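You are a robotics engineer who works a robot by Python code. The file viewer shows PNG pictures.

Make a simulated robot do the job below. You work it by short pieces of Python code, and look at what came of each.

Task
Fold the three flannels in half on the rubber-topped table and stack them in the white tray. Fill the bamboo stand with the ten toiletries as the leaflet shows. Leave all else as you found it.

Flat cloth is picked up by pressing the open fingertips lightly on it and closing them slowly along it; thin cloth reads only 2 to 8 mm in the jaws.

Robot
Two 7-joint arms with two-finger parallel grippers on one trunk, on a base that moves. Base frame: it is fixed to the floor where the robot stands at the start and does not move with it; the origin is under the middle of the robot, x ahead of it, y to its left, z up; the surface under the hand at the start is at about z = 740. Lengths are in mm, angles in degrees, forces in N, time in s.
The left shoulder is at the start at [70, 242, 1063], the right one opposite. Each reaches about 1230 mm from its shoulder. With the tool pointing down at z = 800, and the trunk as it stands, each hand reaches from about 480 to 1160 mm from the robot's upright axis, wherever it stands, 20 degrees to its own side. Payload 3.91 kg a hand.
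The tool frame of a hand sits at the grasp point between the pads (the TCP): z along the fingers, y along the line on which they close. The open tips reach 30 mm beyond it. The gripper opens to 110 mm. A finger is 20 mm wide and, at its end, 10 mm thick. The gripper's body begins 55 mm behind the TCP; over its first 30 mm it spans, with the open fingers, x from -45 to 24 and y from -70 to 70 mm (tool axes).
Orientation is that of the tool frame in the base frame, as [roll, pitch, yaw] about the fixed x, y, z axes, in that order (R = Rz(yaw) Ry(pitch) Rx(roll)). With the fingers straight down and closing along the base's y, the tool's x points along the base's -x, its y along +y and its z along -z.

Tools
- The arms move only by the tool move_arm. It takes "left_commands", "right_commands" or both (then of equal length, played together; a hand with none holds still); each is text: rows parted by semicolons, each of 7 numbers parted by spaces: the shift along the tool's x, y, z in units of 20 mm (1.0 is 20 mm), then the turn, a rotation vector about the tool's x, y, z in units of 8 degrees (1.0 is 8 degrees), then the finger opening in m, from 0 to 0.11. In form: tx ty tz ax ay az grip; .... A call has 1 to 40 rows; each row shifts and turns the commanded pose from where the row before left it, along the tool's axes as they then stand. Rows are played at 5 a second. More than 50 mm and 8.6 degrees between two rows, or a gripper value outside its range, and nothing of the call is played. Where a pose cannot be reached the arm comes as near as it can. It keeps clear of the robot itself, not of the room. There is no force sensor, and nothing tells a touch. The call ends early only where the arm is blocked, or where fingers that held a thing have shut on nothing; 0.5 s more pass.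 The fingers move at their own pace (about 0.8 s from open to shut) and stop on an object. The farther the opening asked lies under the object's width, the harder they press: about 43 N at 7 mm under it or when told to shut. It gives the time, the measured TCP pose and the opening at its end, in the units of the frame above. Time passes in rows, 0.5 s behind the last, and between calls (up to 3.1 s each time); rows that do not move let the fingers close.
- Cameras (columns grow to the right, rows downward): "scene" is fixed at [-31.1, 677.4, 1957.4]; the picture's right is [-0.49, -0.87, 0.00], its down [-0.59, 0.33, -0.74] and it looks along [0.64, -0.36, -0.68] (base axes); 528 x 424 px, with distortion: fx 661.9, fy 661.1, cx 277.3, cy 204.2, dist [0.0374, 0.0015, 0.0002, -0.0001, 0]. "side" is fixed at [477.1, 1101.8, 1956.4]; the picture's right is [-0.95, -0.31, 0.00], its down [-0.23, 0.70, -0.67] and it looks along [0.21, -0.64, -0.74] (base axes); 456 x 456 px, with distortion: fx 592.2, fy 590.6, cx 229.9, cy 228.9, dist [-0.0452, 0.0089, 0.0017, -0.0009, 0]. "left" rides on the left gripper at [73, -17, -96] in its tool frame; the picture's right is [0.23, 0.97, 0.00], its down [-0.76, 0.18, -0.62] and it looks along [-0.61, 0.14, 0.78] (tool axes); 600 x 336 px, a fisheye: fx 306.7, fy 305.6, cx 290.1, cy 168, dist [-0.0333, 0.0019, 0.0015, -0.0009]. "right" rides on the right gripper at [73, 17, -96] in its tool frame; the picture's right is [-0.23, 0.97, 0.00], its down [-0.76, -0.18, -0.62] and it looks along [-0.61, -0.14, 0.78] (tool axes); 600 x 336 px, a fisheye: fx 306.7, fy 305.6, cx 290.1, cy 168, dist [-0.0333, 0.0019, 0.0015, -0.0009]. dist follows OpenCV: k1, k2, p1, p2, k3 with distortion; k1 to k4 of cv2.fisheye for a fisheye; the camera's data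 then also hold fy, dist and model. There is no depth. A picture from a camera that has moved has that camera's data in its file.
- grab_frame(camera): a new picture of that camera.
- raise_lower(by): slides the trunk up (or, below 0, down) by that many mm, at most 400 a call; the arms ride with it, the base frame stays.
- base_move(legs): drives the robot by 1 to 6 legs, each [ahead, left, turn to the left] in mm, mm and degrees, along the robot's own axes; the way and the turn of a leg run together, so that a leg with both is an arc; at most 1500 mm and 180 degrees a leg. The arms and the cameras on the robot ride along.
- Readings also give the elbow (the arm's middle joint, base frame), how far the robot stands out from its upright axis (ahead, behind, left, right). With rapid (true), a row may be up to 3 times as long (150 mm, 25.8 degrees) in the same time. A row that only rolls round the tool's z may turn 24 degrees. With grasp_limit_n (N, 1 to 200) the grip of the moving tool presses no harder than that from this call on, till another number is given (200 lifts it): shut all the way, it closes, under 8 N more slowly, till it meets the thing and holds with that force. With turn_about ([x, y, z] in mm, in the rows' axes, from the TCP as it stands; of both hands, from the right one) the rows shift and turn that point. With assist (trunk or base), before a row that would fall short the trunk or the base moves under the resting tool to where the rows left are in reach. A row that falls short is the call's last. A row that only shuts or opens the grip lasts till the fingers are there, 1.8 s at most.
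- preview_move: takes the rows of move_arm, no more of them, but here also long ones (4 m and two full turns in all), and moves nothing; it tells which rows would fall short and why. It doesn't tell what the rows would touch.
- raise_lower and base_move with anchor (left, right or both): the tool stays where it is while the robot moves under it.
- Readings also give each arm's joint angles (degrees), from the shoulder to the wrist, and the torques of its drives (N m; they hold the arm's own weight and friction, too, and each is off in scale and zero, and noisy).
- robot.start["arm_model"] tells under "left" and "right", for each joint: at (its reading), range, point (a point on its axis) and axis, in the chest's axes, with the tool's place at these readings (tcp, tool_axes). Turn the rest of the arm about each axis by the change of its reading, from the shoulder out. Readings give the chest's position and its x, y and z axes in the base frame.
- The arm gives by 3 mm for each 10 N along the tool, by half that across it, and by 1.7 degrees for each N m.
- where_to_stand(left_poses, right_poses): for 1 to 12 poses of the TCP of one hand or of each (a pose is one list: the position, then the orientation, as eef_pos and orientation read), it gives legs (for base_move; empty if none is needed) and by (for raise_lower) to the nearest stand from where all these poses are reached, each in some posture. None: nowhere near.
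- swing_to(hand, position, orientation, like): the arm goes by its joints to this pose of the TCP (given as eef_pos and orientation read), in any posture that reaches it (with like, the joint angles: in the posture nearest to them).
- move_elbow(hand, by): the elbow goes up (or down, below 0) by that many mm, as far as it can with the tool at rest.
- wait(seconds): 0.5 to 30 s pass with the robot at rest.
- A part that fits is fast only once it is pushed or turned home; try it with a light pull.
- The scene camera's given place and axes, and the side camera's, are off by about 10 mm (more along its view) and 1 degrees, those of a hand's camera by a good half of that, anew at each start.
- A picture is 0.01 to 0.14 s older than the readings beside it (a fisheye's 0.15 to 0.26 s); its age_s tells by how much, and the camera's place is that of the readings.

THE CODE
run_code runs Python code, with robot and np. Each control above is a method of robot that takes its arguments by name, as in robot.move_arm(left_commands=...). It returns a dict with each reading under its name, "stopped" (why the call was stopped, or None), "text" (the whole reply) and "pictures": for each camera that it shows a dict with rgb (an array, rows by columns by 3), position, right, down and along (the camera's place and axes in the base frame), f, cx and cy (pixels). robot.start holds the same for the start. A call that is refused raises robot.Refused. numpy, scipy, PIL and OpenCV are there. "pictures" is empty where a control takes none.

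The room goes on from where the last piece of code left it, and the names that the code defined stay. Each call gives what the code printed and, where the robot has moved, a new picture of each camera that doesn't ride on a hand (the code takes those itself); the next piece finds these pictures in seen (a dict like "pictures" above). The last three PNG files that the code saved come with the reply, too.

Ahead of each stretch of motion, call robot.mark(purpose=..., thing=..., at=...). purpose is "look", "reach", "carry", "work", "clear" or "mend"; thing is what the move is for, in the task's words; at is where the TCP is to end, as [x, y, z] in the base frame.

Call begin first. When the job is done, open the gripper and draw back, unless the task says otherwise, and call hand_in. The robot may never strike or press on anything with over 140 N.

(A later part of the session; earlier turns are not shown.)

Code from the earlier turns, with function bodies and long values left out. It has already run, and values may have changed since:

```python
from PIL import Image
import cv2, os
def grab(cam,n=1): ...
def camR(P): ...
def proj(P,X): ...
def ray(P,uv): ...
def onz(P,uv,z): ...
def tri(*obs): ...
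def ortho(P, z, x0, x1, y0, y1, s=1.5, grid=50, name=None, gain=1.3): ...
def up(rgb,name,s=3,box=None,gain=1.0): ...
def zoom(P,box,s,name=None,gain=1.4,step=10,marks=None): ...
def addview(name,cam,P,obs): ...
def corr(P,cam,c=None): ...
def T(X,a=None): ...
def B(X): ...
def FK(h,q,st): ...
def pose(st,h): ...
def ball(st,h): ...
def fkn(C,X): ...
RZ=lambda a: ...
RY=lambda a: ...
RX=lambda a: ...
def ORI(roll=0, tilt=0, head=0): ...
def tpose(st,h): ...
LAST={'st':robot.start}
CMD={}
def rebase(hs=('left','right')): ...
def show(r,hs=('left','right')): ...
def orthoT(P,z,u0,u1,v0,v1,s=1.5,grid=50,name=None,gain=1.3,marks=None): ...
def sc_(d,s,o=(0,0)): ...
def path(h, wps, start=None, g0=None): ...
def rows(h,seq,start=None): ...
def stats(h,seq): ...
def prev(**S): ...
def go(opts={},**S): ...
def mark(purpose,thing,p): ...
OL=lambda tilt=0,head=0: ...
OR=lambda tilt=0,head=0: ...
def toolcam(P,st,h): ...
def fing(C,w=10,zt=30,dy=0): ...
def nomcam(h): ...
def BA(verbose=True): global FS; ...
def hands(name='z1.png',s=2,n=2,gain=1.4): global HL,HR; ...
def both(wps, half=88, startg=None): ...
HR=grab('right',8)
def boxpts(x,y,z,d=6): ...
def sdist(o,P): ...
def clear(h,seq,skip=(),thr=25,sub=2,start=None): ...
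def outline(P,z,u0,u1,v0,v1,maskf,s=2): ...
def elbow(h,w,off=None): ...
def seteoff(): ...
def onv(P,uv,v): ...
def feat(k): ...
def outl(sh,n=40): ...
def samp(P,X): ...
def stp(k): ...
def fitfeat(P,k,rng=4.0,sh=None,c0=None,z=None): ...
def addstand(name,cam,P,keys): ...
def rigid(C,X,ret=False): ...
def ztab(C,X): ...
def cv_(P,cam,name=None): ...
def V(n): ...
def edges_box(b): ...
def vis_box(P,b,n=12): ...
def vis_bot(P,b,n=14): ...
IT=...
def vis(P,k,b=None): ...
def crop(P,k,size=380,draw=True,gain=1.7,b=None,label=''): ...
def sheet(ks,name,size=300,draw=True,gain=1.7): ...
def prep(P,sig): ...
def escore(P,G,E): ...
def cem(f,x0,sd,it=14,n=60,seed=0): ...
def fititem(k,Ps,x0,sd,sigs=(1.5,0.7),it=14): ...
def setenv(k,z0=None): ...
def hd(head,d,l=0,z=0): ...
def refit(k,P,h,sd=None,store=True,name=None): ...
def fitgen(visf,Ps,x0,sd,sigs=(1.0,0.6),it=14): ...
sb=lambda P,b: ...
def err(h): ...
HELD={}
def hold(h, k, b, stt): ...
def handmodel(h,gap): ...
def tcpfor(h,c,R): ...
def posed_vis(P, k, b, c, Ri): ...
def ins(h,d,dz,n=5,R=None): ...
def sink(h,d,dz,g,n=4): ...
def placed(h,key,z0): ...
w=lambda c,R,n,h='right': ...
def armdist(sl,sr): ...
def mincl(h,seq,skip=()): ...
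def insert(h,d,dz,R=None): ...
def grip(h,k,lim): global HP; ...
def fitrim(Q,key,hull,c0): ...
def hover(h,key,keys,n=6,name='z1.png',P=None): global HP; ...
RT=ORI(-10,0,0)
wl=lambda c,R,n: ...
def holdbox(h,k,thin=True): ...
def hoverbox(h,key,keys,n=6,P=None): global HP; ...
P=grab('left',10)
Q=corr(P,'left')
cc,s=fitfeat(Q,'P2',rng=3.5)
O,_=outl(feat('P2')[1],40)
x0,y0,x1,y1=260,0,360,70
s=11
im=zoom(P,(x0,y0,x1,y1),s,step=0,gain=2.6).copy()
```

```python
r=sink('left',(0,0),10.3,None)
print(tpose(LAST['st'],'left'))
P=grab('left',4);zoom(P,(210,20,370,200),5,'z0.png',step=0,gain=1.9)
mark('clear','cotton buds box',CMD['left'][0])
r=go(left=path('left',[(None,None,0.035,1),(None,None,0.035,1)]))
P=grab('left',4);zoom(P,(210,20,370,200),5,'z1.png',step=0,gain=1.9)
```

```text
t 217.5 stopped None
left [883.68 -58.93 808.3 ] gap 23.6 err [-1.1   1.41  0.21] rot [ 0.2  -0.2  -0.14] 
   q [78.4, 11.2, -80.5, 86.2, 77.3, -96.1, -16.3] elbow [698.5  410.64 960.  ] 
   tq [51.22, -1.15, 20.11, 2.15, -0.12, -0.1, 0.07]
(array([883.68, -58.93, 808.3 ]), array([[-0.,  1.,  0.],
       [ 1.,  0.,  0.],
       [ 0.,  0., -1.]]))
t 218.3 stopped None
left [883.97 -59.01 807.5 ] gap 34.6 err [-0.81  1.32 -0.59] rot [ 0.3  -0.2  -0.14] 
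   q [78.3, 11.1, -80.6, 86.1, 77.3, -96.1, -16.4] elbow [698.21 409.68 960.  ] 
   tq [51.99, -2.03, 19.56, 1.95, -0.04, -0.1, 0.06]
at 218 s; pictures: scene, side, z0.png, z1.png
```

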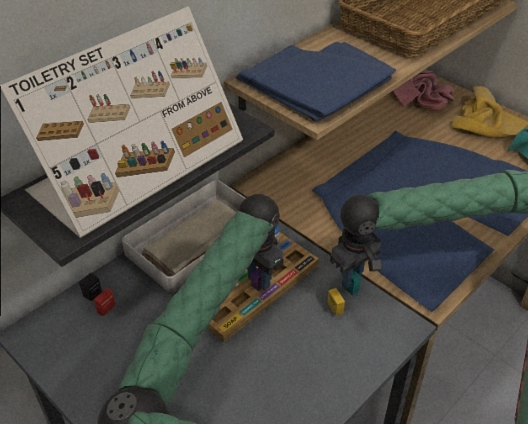

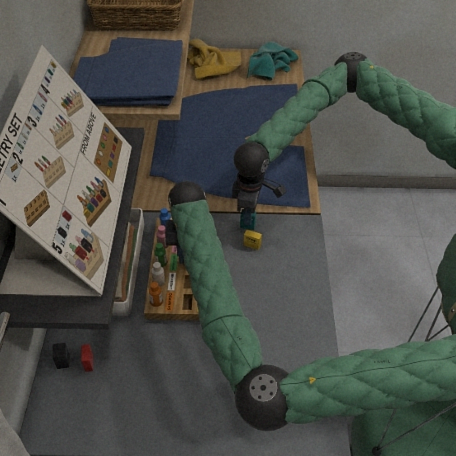

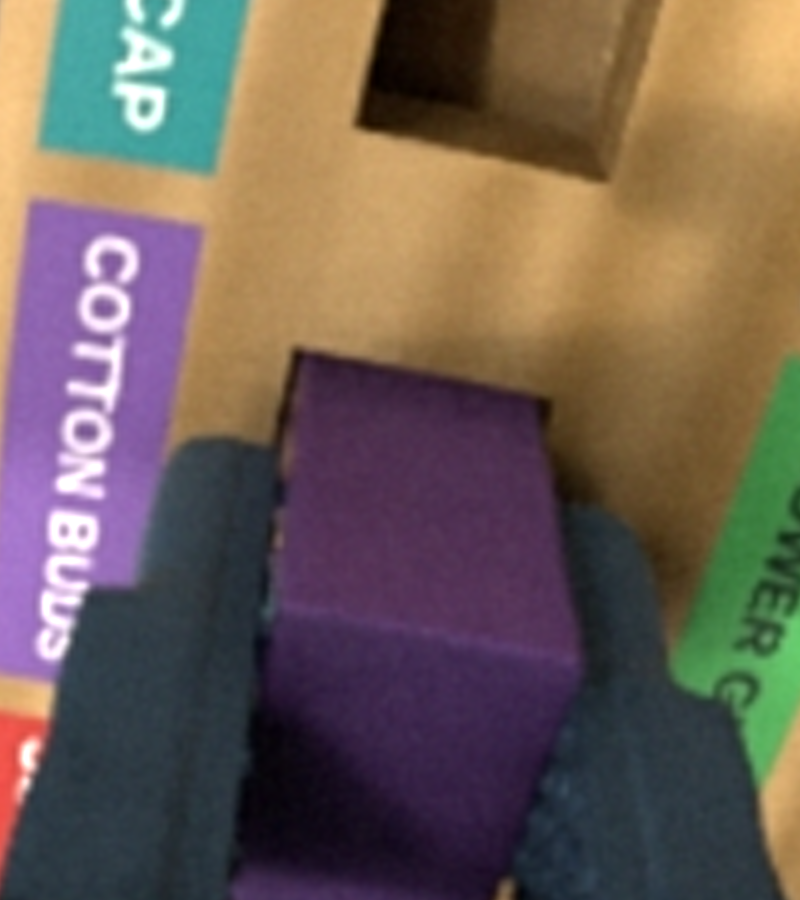

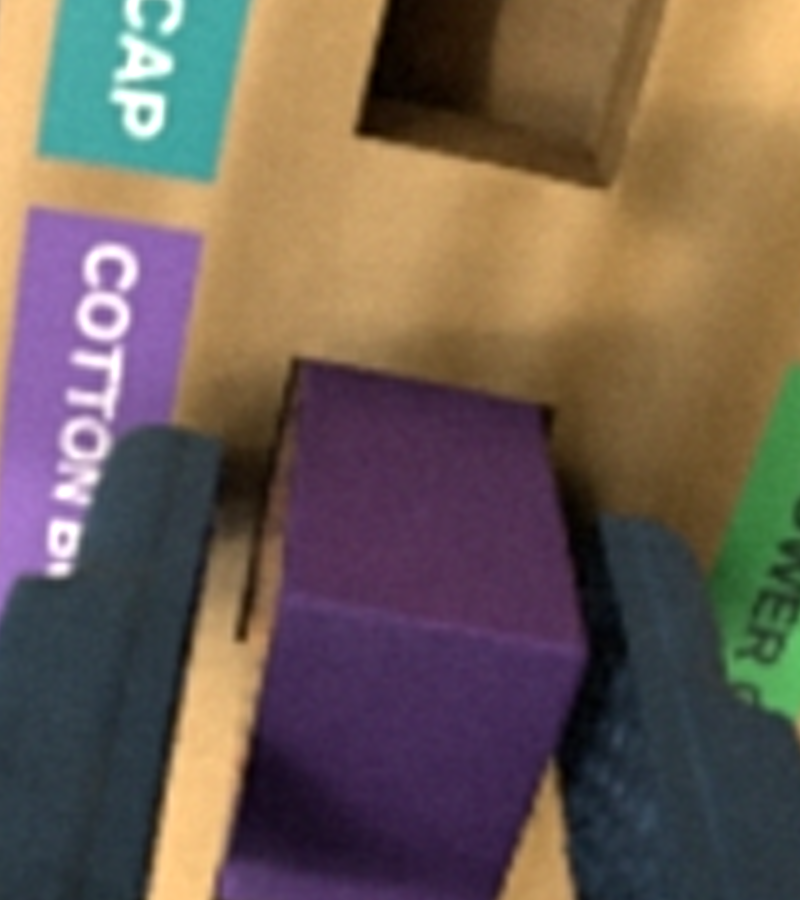

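```python
placed('left','P3',752)
RRd=ORI(0,32,9.7)
gr=np.r_[IT['red'][:2],796]+hd(9.7,-10)
pre=gr-55*RRd[:,2]
p=CMD['left'][0]
sl=path('left',[(p+[0,0,22],None,0.035,2),(p+[-2,8,50],None,0.035,2),((880,90,880),ORI(-50,12,4),0.045,6),((960,200,866),ORI(-10,28,8),0.056,6),(pre,RRd,0.058,7)])
RT2=ORI(90.24,0,0);t=stp('P2');c0=CMD['right'][0]+CMD['right'][1]@HELD['right']['c']
sr=path('right',[(None,None,0.0,2),w(c0+[0,0,30],RT,3),w((745,-205,800),ORI(2,0,0),2),w((812,-70,812),ORI(56,0,0),7),w(np.r_[t+[-6,0],794],RT2,5),w(np.r_[t,780],RT2,2),w(np.r_[t,772],RT2,2)])
print(len(sl),len(sr));stats('left',sl) if 0 else None
mincl('left',sl);mincl('right',sr);print(armdist(sl,sr))
```

```text
23 23
left wrist dist 697..820 finger-purple 5@0; ball-shelf 13@22; finger-stand 15@0; forearm-shelf 25@22; finger-green 28@0; finger-red 32@22; finger-greencap 33@0; body-greencap 35@0; finger-whitecap 36@6; ball-leaflet 38@22; finger-orangecap 39@8
right wrist dist 571..730 item-table -1@0; item-stand 4@22; item-purple 11@16; finger-purple 20@16; item-yellow 21@8; finger-table 23@0; finger-yellow 28@0; finger-stand 28@22; finger-white 35@22
arm gap min 91 @18
None
at 218 s; pictures: none, as the robot has not moved
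```

```python
RRd=ORI(0,35,9.7)
gr=np.r_[IT['red'][:2],796]+hd(9.7,-11)
pre=gr-42*RRd[:,2]
sl=path('left',[(p+[0,0,22],None,0.035,2),(p+[-2,8,50],None,0.035,2),((880,90,876),ORI(-50,14,4),0.045,6),((960,196,852),ORI(-10,31,8),0.056,6),(pre,RRd,0.058,7)])
sr=path('right',[(None,None,0.0,2),w(c0+[0,0,30],RT,3),w((745,-205,800),ORI(2,0,0),2),w((806,-60,812),ORI(56,0,0),7),w(np.r_[t+[-6,2],796],RT2,5),w(np.r_[t,780],RT2,2),w(np.r_[t,772],RT2,2)])
mincl('left',sl);mincl('right',sr);armdist(sl,sr)
r=prev(left=sl,right=sr)
```

```text
left wrist dist 691..820 finger-purple 5@0; finger-stand 15@0; finger-red 20@22; finger-green 28@0; ball-shelf 31@22; finger-greencap 33@0; body-greencap 35@0; finger-whitecap 35@6; finger-orangecap 37@8; finger-white 39@6
right wrist dist 571..730 item-table -1@0; item-stand 4@22; item-purple 16@16; item-yellow 20@8; finger-table 23@0; finger-purple 23@16; finger-yellow 28@0; finger-stand 28@22; finger-white 35@22
arm gap min 88 @18
left: 23 rows, max 29.7 mm 7.8 deg
right: 23 rows, max 26.0 mm 7.7 deg
every row is in reach
at 218 s; pictures: scene, side
```

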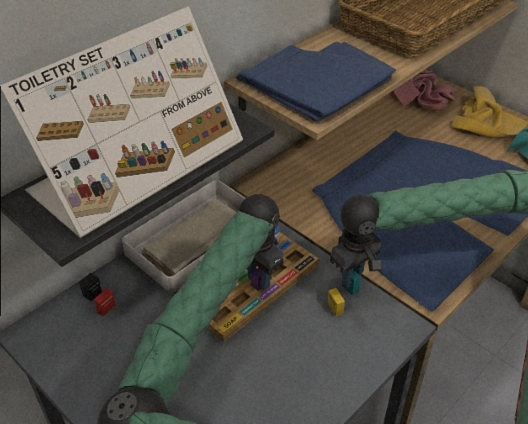

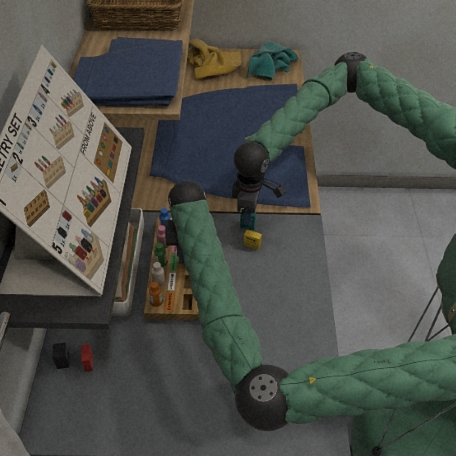

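```python
mark('carry','shower cap box',sr[-1][0])
r=go(left=sl,right=sr)
d,c,Ri=hoverbox('right','P2','P1 Lb2 Lb3 Lb1',n=8)
```

```text
t 224.1 stopped None
left [1067.06  218.72  831.4 ] gap 56.7 err [-0.05  0.33  1.  ] rot [ 0.39  0.17 -0.31] 
   q [72.9, 30.5, -72.0, 88.9, 43.0, -83.0, 64.0] elbow [636.55 586.03 932.  ] 
   tq [50.99, 2.39, 19.96, 2.71, -0.61, 0.09, 0.06]
right [884.2    0.56 826.9 ] gap 21.4 err [0.25 0.53 0.5 ] rot [-0.1  -0.3  -0.14] 
   q [81.8, 36.1, -83.2, 101.2, 83.0, -92.8, -25.9] elbow [ 621.64 -432.12 1003.  ] 
   tq [50.24, 0.65, 18.92, -1.35, 0.2, -0.09, -0.57]
item base [884.22   1.9  772.5 ] fit change [-0.45  0.37  0.41] lean [-0.5  0.6] yaw -179.9
  P1 [ 0.7 -0.1] 0.42  Lb2 [-0.5  0.1] 0.72  Lb3 [4.  0.6] 0.45  Lb1 [0.4 0.4] 0.33
 by neighbours [ 0.47 -0.55] by own rim (51% seen) [ 0.02 -0.9 ] by kinematics [-0.53 -0.44]
at 224 s; pictures: scene, side, z1.png, z0.png
```

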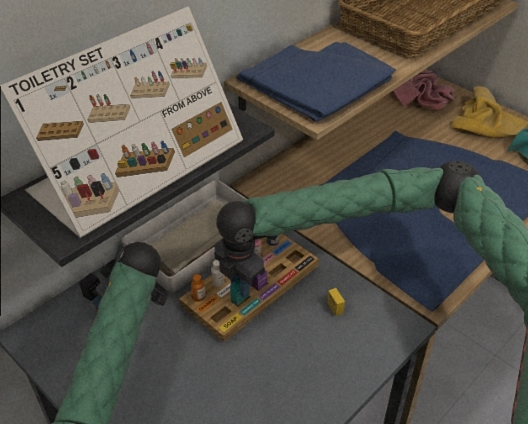

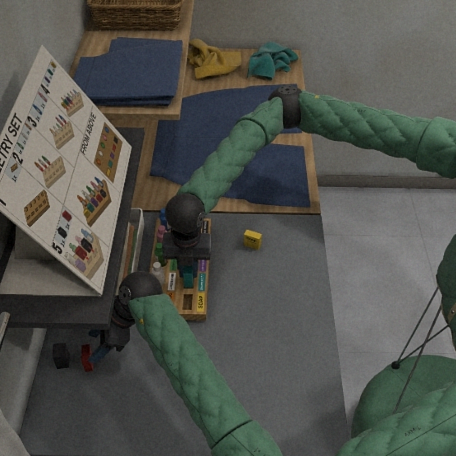

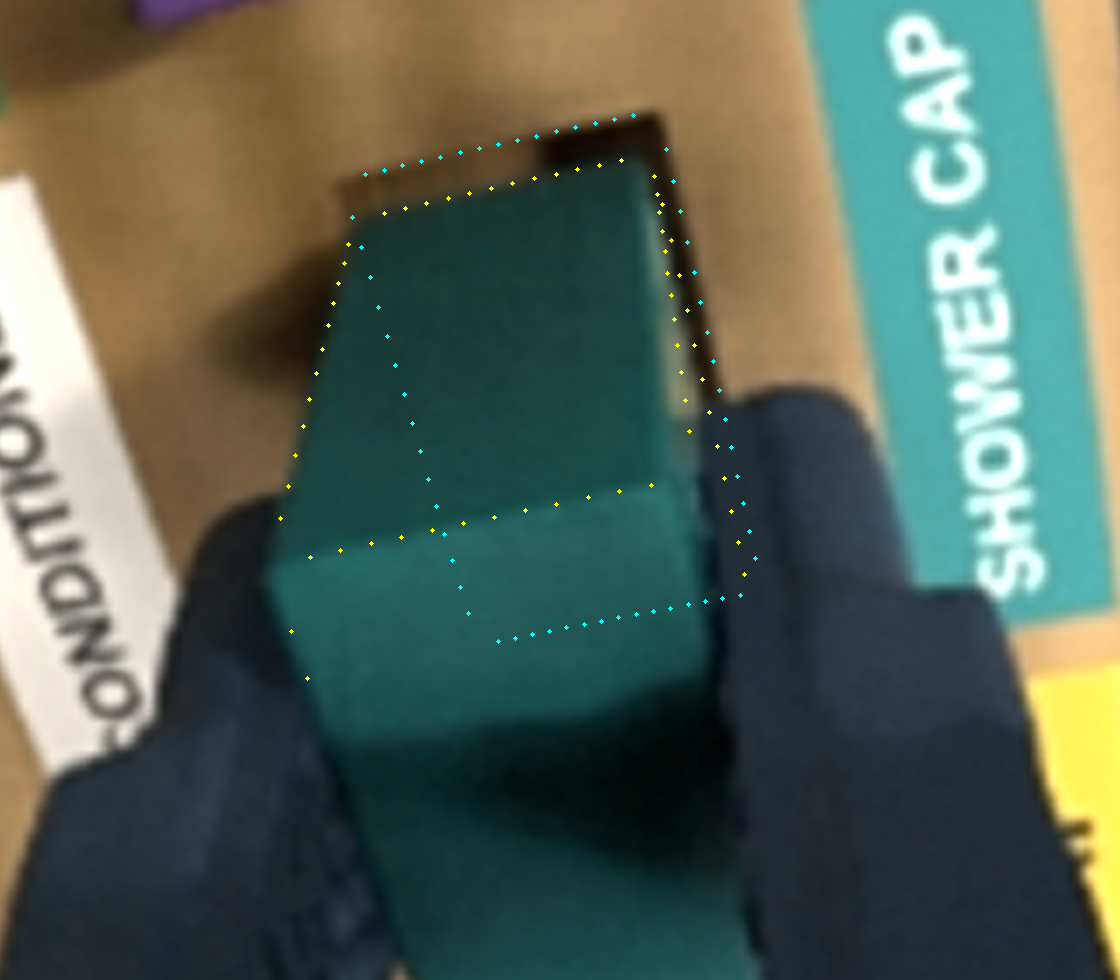

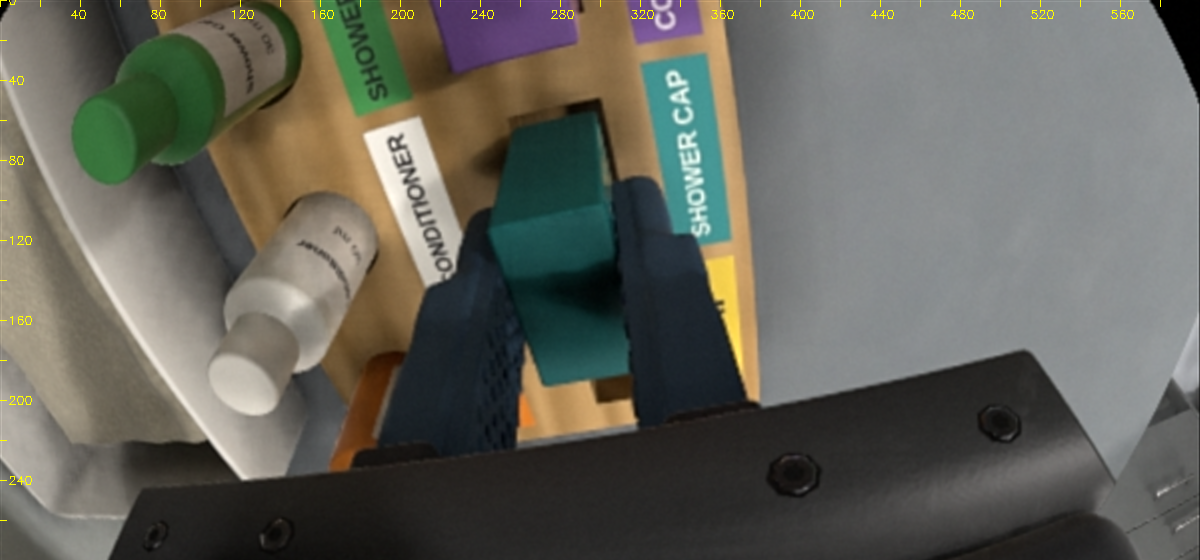

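```python
r=ins('right',(0.0,-0.7),10)
P=grab('right',4);zoom(P,(200,20,360,200),5,'z1.png',step=0,gain=1.9)
```

```text
t 226.1 stopped None
right [883.86   0.14 816.9 ] gap 21.4 err [-0.09  0.81  0.5 ] rot [-0.1  -0.3  -0.14] 
   q [81.2, 36.2, -83.5, 101.1, 82.4, -92.3, -26.0] elbow [ 621.64 -432.12  998.  ] 
   tq [50.0, 0.32, 18.71, -1.55, 0.17, 0.01, -0.54]
at 226 s; pictures: scene, side, z1.png
```

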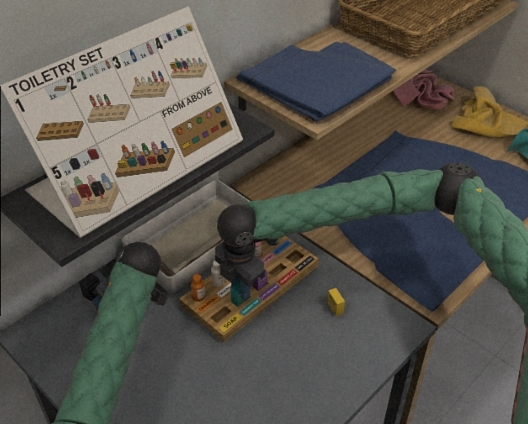

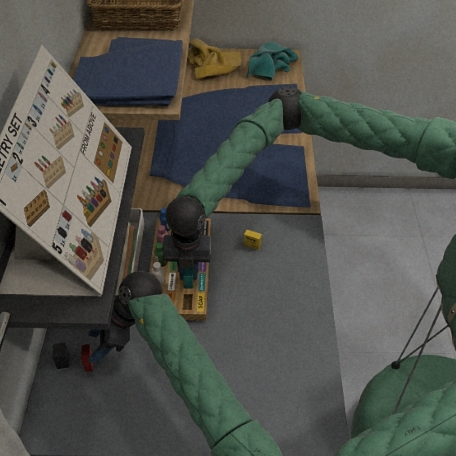

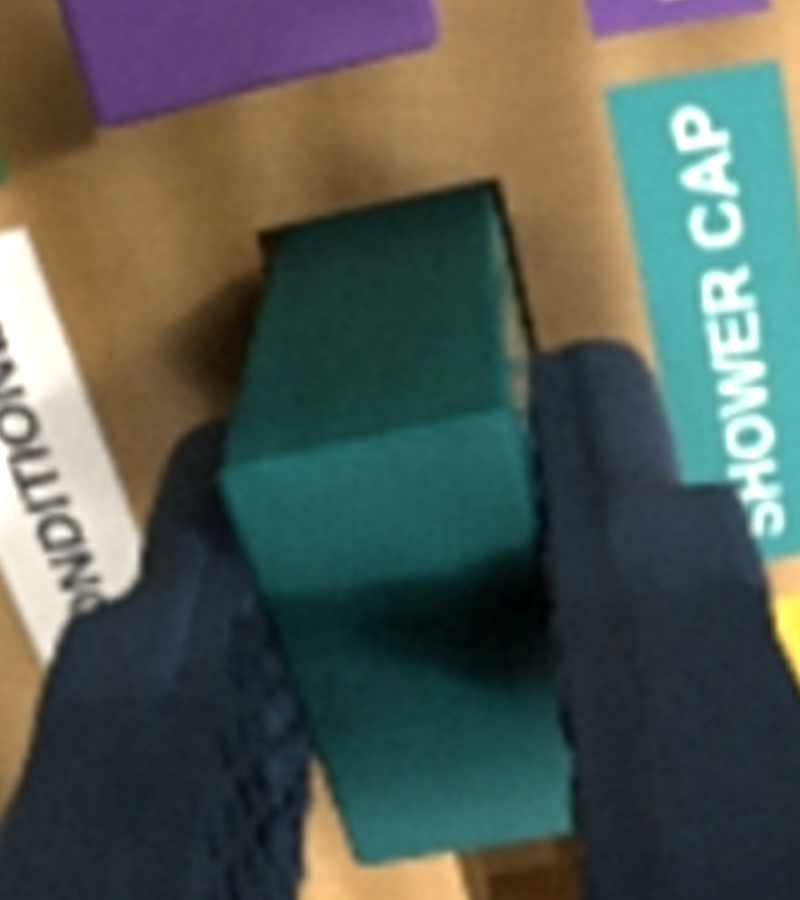

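```python
r=sink('right',(0,-0.1),10.2,None)
mark('clear','shower cap box',CMD['right'][0])
r=go(right=path('right',[(None,None,0.035,1),(None,None,0.035,1)]))
placed('right','P2',752)
hands(n=6,gain=2.2)
```

```text
t 227.2 stopped None
right [883.6  -0.4 807.1] gap 21.4 err [-0.36  0.37  0.9 ] rot [-0.1  -0.2  -0.14] 
   q [80.6, 36.2, -83.7, 101.0, 81.8, -91.8, -26.1] elbow [ 620.39 -432.78  993.  ] 
   tq [50.47, 0.29, 19.64, -1.22, 0.11, -0.01, -0.51]
t 228.0 stopped None
right [883.86   0.14 806.4 ] gap 35.4 err [-0.09  0.91  0.2 ] rot [-0.1  -0.2  -0.14] 
   q [80.5, 36.1, -83.7, 100.9, 81.8, -91.8, -26.1] elbow [ 620.68 -431.83  992.  ] 
   tq [50.7, 1.15, 18.72, -1.28, 0.06, -0.1, -0.5]
at 228 s; pictures: scene, side, z1.png
```

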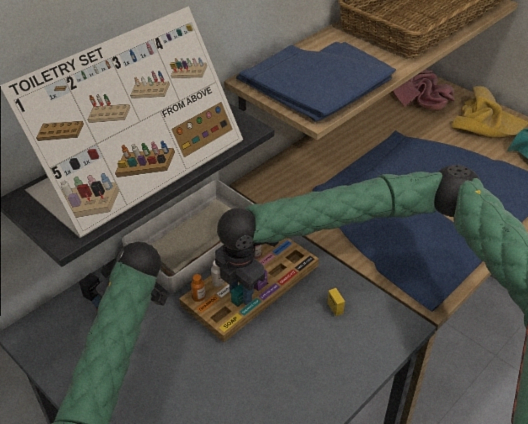

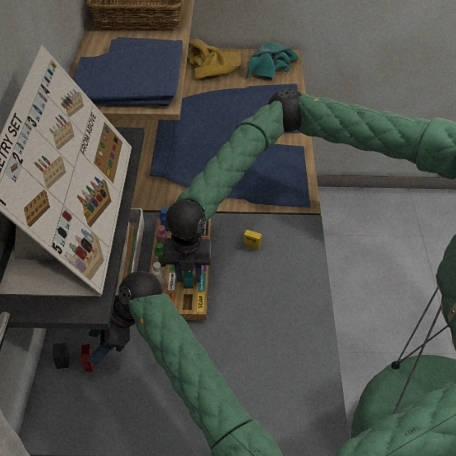

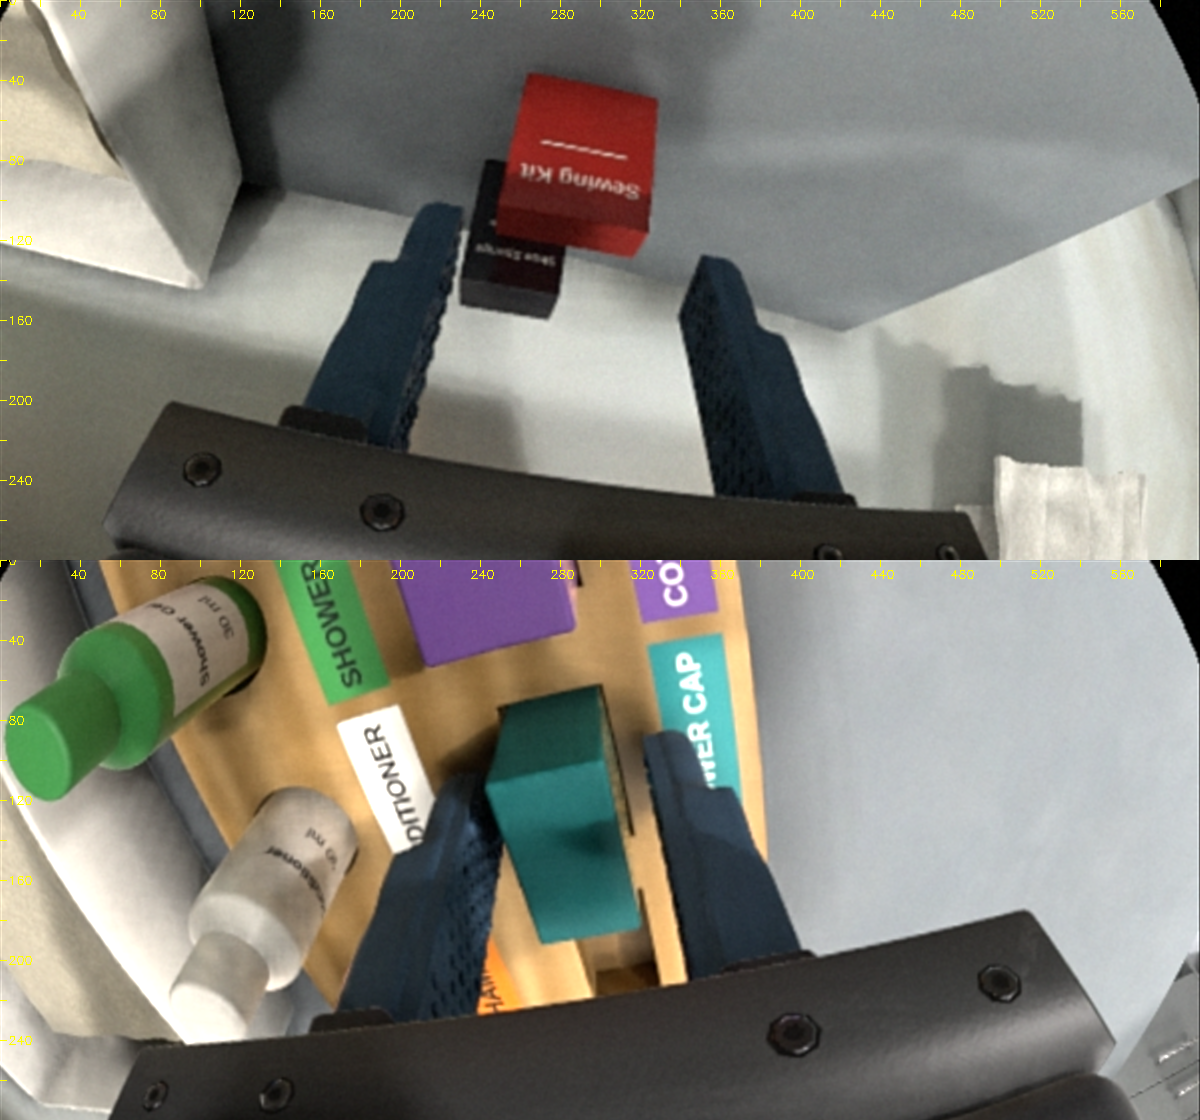

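```python
HL=grab('left',12)
a=refit('red',HL,'left',store=False)
Q=corr(HL,'left')
for sd in ([2,2,4,0,0,0],[2,2,4,0,0,1.5],[2,2,4,1,1,1.5]):
    for _ in range(2):
        x,s=fititem('red',[Q],IT['red'][:6],sd,sigs=(1.2,0.7),it=14);print(np.round(x,1),round(s,3))
b_=refit('black',HL,'left',store=False)
z=zoom(HL,(215,25,345,170),7,step=0,gain=2.6)
Image.fromarray(np.hstack([a,b_])).save('z0.png');Image.fromarray(z).save('z1.png')
```

```text
red was [1101.7  224.3    9.7] now [1100.74  223.82    7.52] 0.518
[1100.7  223.8    7.5   18.    42.    47.2] 0.518
[1100.7  223.8    7.5   18.    42.    47.2] 0.518
[1100.5  223.7    7.5   18.    42.    47.8] 0.522
[1100.5  223.7    7.5   18.    42.    47.8] 0.522
[1100.2  223.8   10.4   18.1   41.1   47.9] 0.535
[1100.2  223.8   10.4   18.1   41.1   47.9] 0.535
black was [1161.7  221.     9.6] now [1161.09  220.65    8.84] 0.476
at 228 s; pictures: z0.png, z1.png
```

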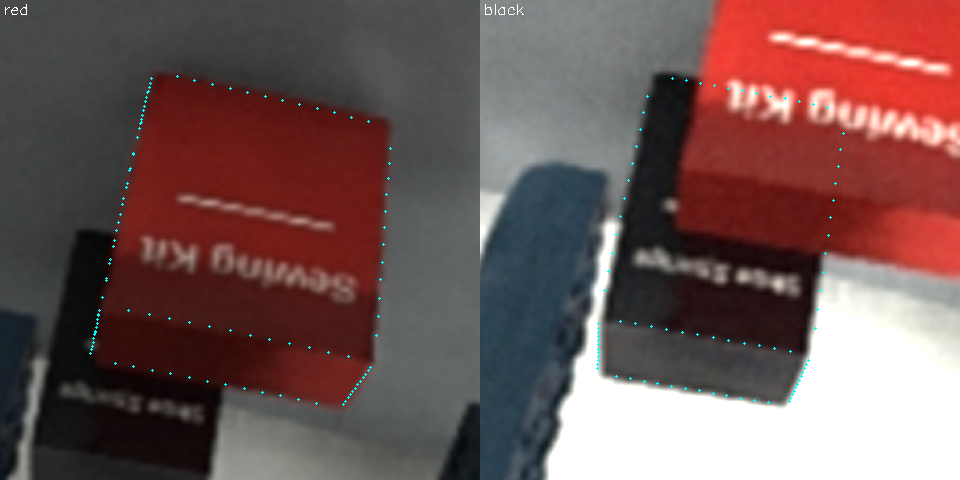

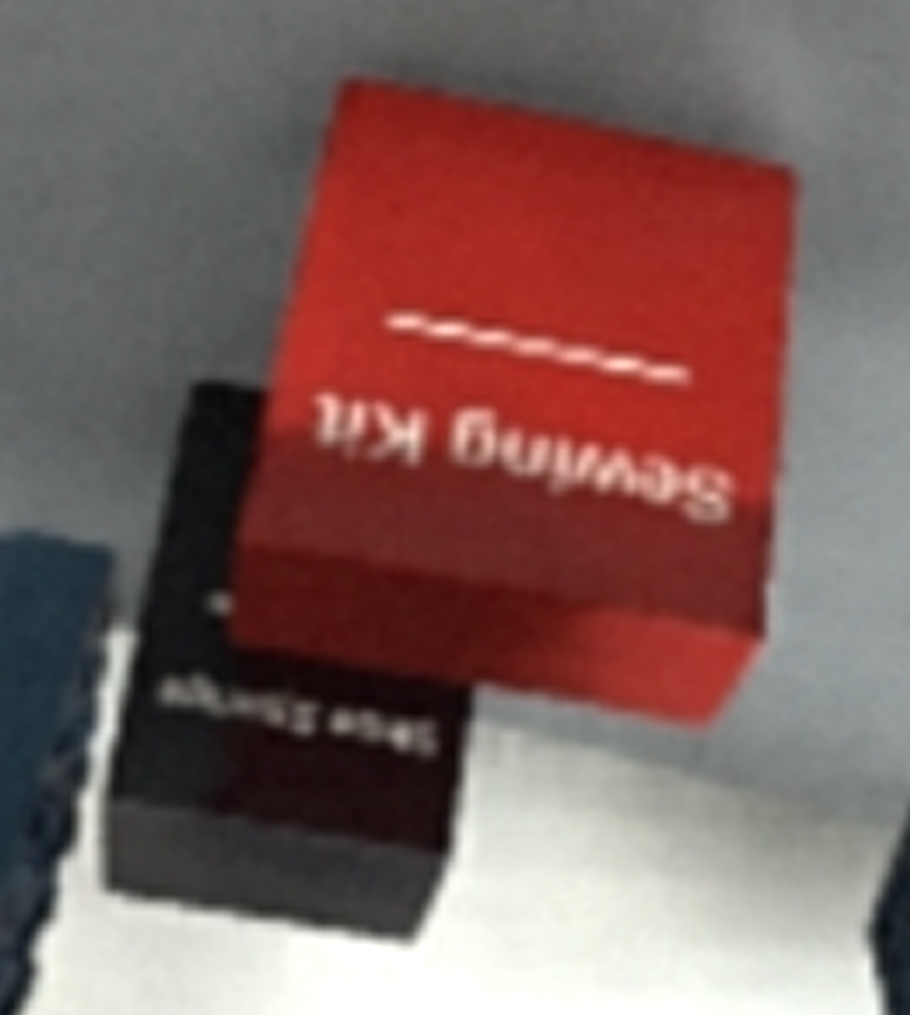

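```python
IT['red']=[1100.6,223.8,9.2,18,42,47.5];setenv('red');IT['black']=[1161.1,220.7,9.0,28,36,48.9];setenv('black')
RRd=ORI(0,35,9.4)
gr=np.r_[IT['red'][:2],796]+hd(9.4,-11)
RYl=ORI(-21.2,0,0);y=np.r_[IT['yellow'][:2],793]
p=CMD['right'][0]
sr=path('right',[(p+[0,0,20],None,0.035,2),(p+[-8,-2,46],None,0.035,2),((800,-70,862),ORI(36,0,0),0.04,7),(y+[4,4,52],ORI(-15,0,0),0.04,7),(y+[0,0,34],RYl,0.04,2)])
sl=path('left',[(None,None,None,11),(gr,RRd,0.056,9)])
mincl('left',sl);mincl('right',sr);armdist(sl,sr);print(stats('left',sl),stats('right',sr))
```

```text
left wrist dist 803..828 finger-red 7@19; finger-table 23@19; finger-black 31@19; ball-shelf 31@0
right wrist dist 553..728 finger-teal 5@2; finger-stand 13@0; finger-yellow 15@19; finger-purple 17@6; finger-white 29@0; body-whitecap 33@0; finger-whitecap 34@0; finger-table 38@0
arm gap min 105 @0
left: 20 rows, max 6.7 mm 0.0 deg right: 20 rows, max 18.7 mm 7.7 deg
at 228 s; pictures: none, as the robot has not moved
```

```python
mark('reach','soap box',sr[-1][0])
r=go(left=sl,right=sr)
hands(n=8,gain=1.9)
a=refit('yellow',HR,'right',store=False);b_=refit('red',HL,'left',store=False)
Image.fromarray(np.hstack([a,b_])).save('z0.png')
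```

```text
t 232.9 stopped None
left [1089.13  222.29  796.8 ] gap 56.7 err [-0.61  0.29  0.8 ] rot [ 0.39  0.16 -0.01] 
   q [71.3, 29.2, -72.2, 84.4, 41.6, -79.6, 62.4] elbow [638.16 574.05 917.  ] 
   tq [51.91, 2.54, 19.53, 3.49, -0.56, 0.25, 0.0]
right [ 721.91 -149.12  827.6 ] gap 38.4 err [-0.79  0.48  0.6 ] rot [ 0.06 -0.13 -0.4 ] 
   q [76.4, 58.8, -78.8, 125.4, 83.4, -93.4, 87.1] elbow [ 471.56 -586.32  997.  ] 
   tq [36.59, 4.94, 17.46, -2.12, 0.22, -0.11, -0.55]
yellow was [ 722.7 -149.6   68.8] now [ 723.16 -149.17   67.2 ] 0.496
red was [1100.6  223.8    9.2] now [1100.4   223.6     9.66] 0.534
at 233 s; pictures: scene, side, z1.png, z0.png
```

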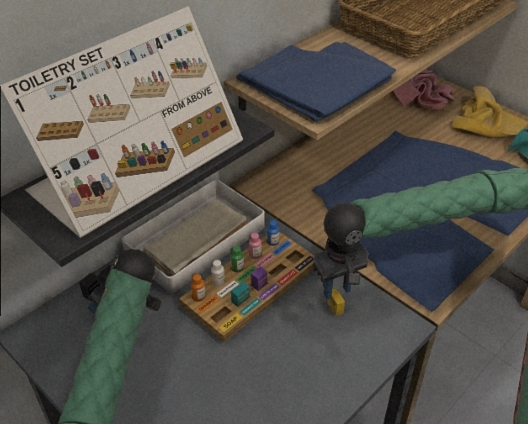

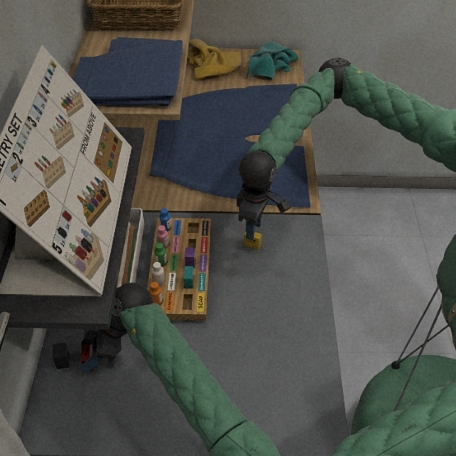

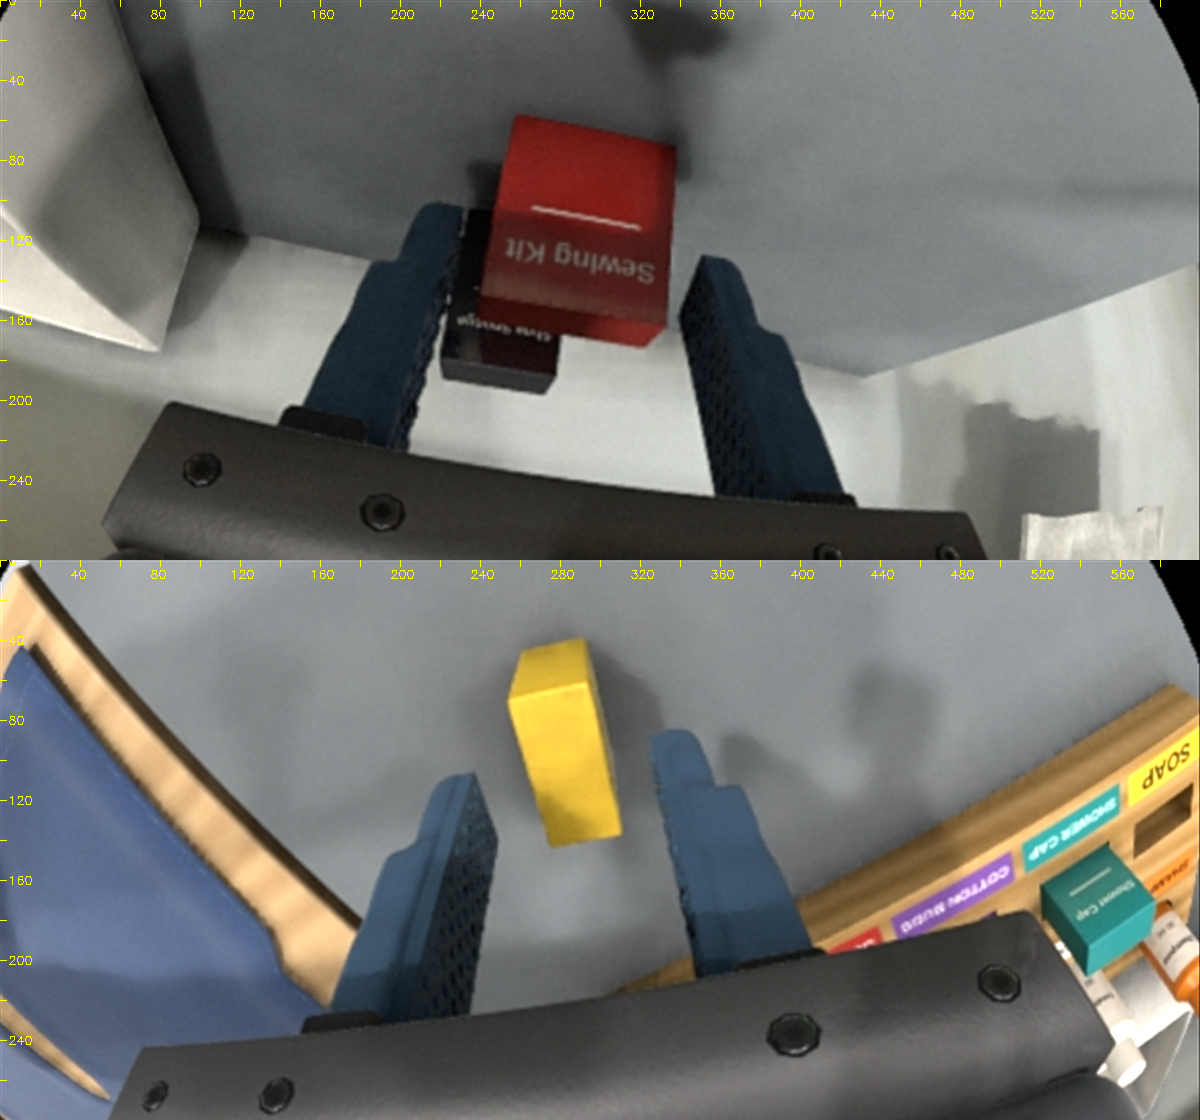

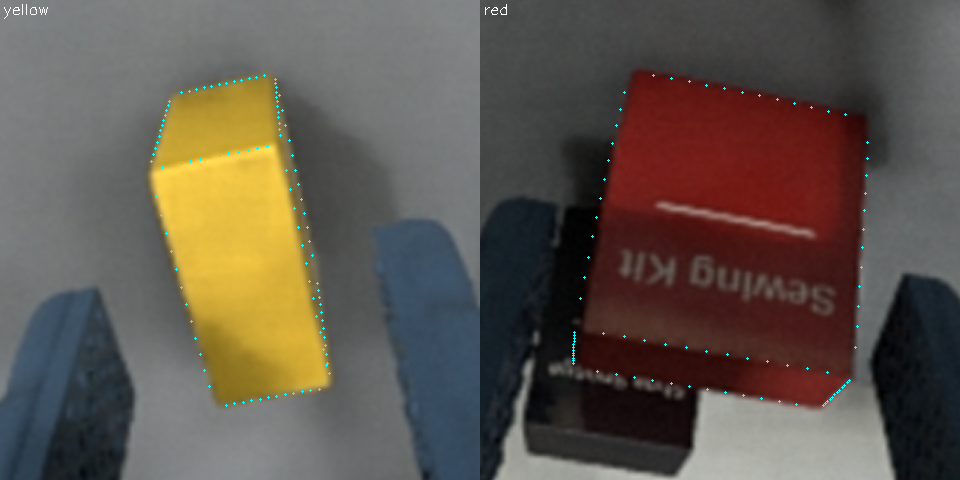

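```python
IT['yellow']=[723.1,-149.2,67.5,20,44,43.6];IT['red']=[1100.4,223.6,9.6,18,42,47.5]
RYl=ORI(-22.2,0,0);y=np.r_[IT['yellow'][:2],792.6]+[0.4,-0.3,0]
mark('reach','soap box',y)
r=go(right=path('right',[(y,RYl,0.04,6)]))
r=go({'grasp_limit_n':6},left=path('left',[(None,None,0.0,1),(None,None,0.0,1)]),right=path('right',[(None,None,0.0,1),(None,None,0.0,1)]))
hands(n=8,gain=1.9)
```

```text
t 234.5 stopped None
right [ 722.9  -149.31  793.1 ] gap 38.4 err [-0.6   0.19  0.5 ] rot [ 0.22  0.02 -0.4 ] 
   q [74.7, 58.7, -80.9, 124.7, 80.7, -90.8, 87.7] elbow [ 469.74 -585.77  986.  ] 
   tq [35.84, 6.07, 16.61, -0.51, 0.11, -0.01, -0.46]
t 236.8 stopped None
left [1089.48  223.44  797.1 ] gap 41.2 err [-0.27  1.44  1.1 ] rot [0.4  0.07 0.09] 
   q [71.2, 29.2, -72.2, 84.4, 41.5, -79.4, 62.4] elbow [637.49 575.3  916.  ] 
   tq [50.02, 3.04, 18.81, 3.83, -0.46, 0.17, 0.06]
right [ 723.04 -148.83  793.4 ] gap 19.3 err [-0.46  0.67  0.8 ] rot [ 0.32 -0.02 -0.4 ] 
   q [74.6, 58.7, -80.9, 124.7, 80.8, -90.7, 87.6] elbow [ 469.74 -585.77  986.  ] 
   tq [35.08, 6.8, 16.18, -1.74, 0.1, -0.24, -0.44]
at 237 s; pictures: scene, side, z1.png
```

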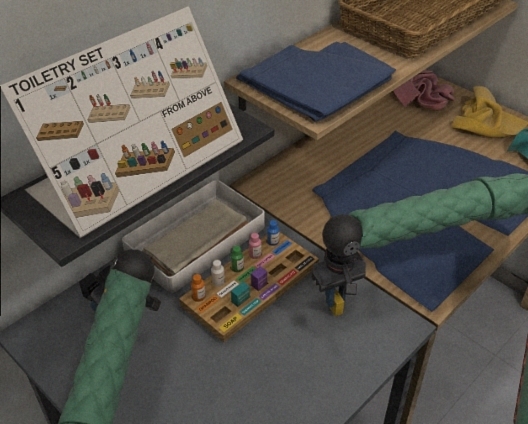

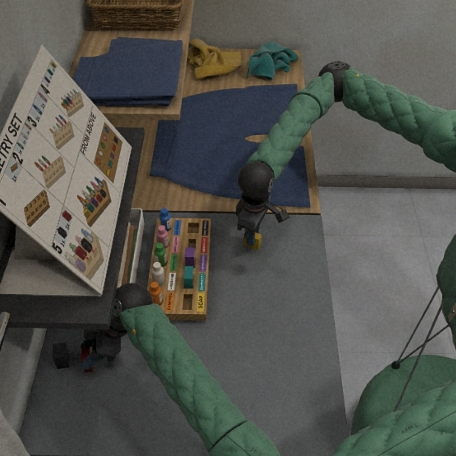

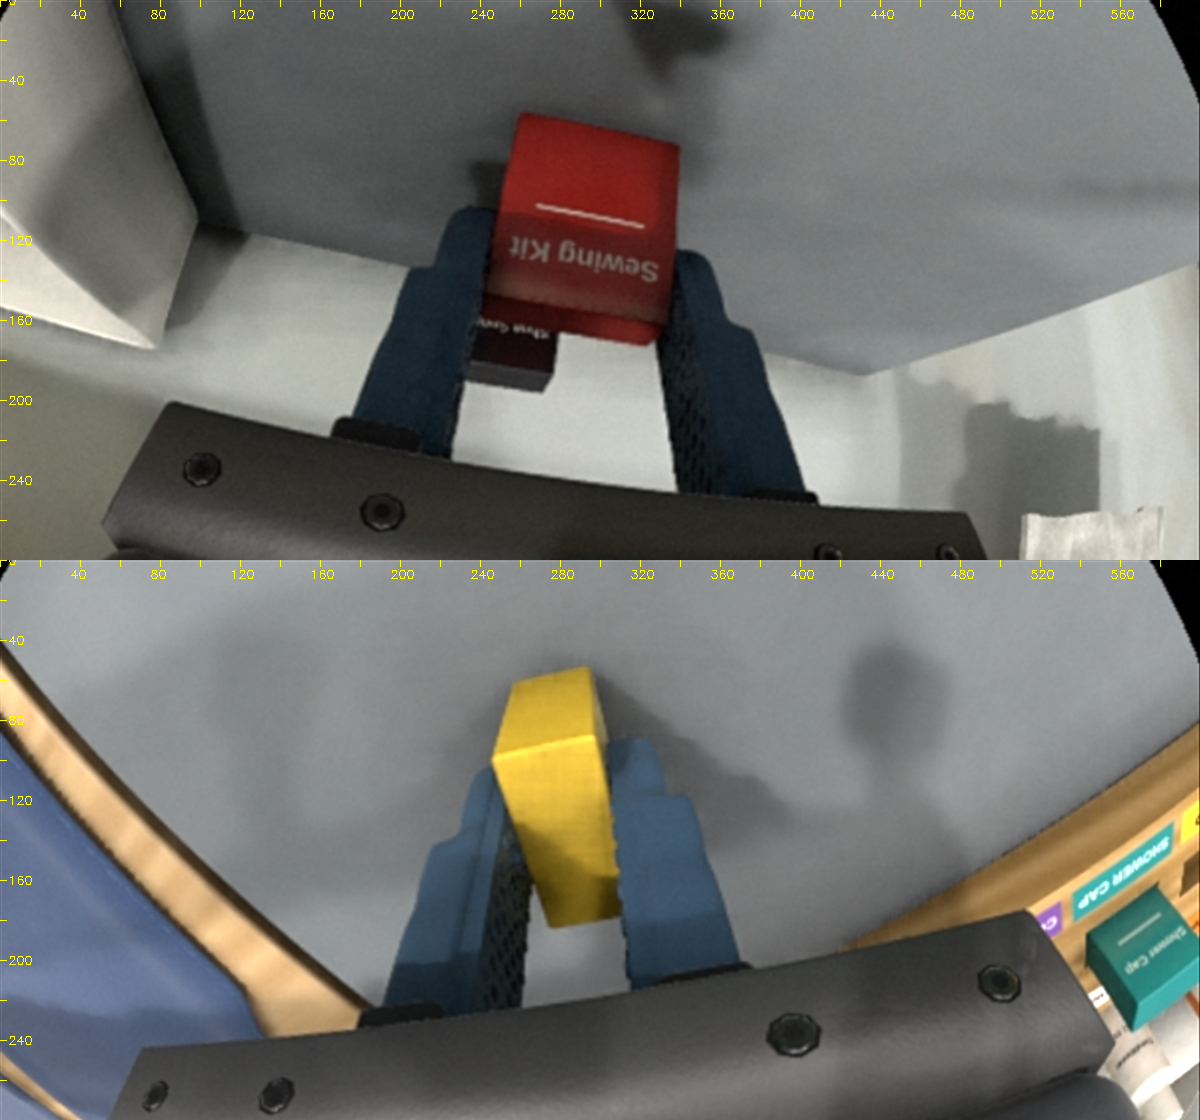

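```python
a=refit('yellow',HR,'right',store=True);b_=refit('red',HL,'left',store=True)
Image.fromarray(np.hstack([a,b_])).save('z0.png')
holdbox('right','yellow');holdbox('left','red',thin=False)
t=stp('P1');c0=CMD['right'][0]+CMD['right'][1]@HELD['right']['c']
sr=path('right',[w(c0+[0,0,22],RYl,2),w((738,-128,792),ORI(-6,0,0),3),w((800,0,808),ORI(52,0,0),8),w(np.r_[t+[-8,2],796],RT2,5),w(np.r_[t,780],RT2,2),w(np.r_[t,772],RT2,2)])
mincl('right',sr);armdist([(CMD['left'][0],CMD['left'][1],0)]*len(sr),sr);print(stats('right',sr))
```

```text
yellow was [ 723.1 -149.2   67.5] now [ 723.05 -148.98   62.44] 0.486
red was [1100.4  223.6    9.6] now [1099.92  225.72    7.63] 0.517
yellow lateral seen -0.13 yaw 67.4
right holds yellow offset [  0.06  -0.02 -51.4 ]
red lateral seen 0.53 yaw 9.5
left holds red offset [ 10.52   1.76 -55.1 ]
right wrist dist 556..744 item-stand 4@21; item-table 4@0; item-teal 14@16; finger-teal 23@15; finger-stand 25@21; finger-table 25@0; finger-orange 36@21
arm gap min 64 @18
right: 22 rows, max 24.8 mm 7.6 deg
at 237 s; pictures: z0.png
```

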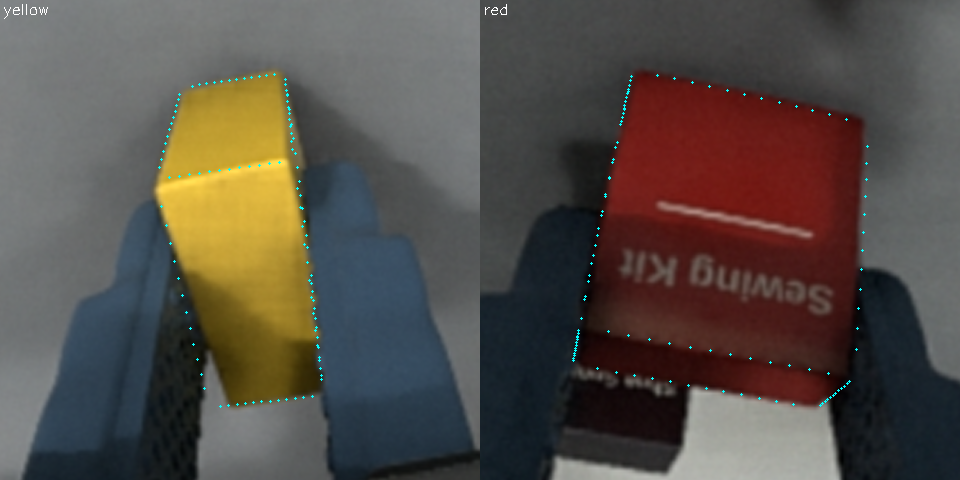

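```python
mark('carry','soap box',sr[-1][0])
r=go(right=sr)
d,c,Ri=hoverbox('right','P1','Lb1 Lb2',n=8)
```

```text
t 241.5 stopped None
right [884.27  63.42 824.3 ] gap 19.3 err [0.66 0.48 0.9 ] rot [-0.1  -0.   -0.44] 
   q [82.2, 30.3, -83.9, 98.7, 83.0, -92.9, -22.2] elbow [ 649.69 -384.18 1001.  ] 
   tq [52.6, -0.8, 19.41, -1.54, 0.08, 0.05, -0.47]
item base [884.25  64.05 772.9 ] fit change [-0.3   0.56  0.38] lean [-0.3   0.38] yaw 179.8
  Lb1 [ 0.3 -1.3] 0.58  Lb2 [-0.5 -0.7] 0.51
 by neighbours [-0.47 -1.95] by own rim (51% seen) [-0.02 -2.3 ] by kinematics [-0.66 -0.39]
at 242 s; pictures: scene, side, z1.png, z0.png
```

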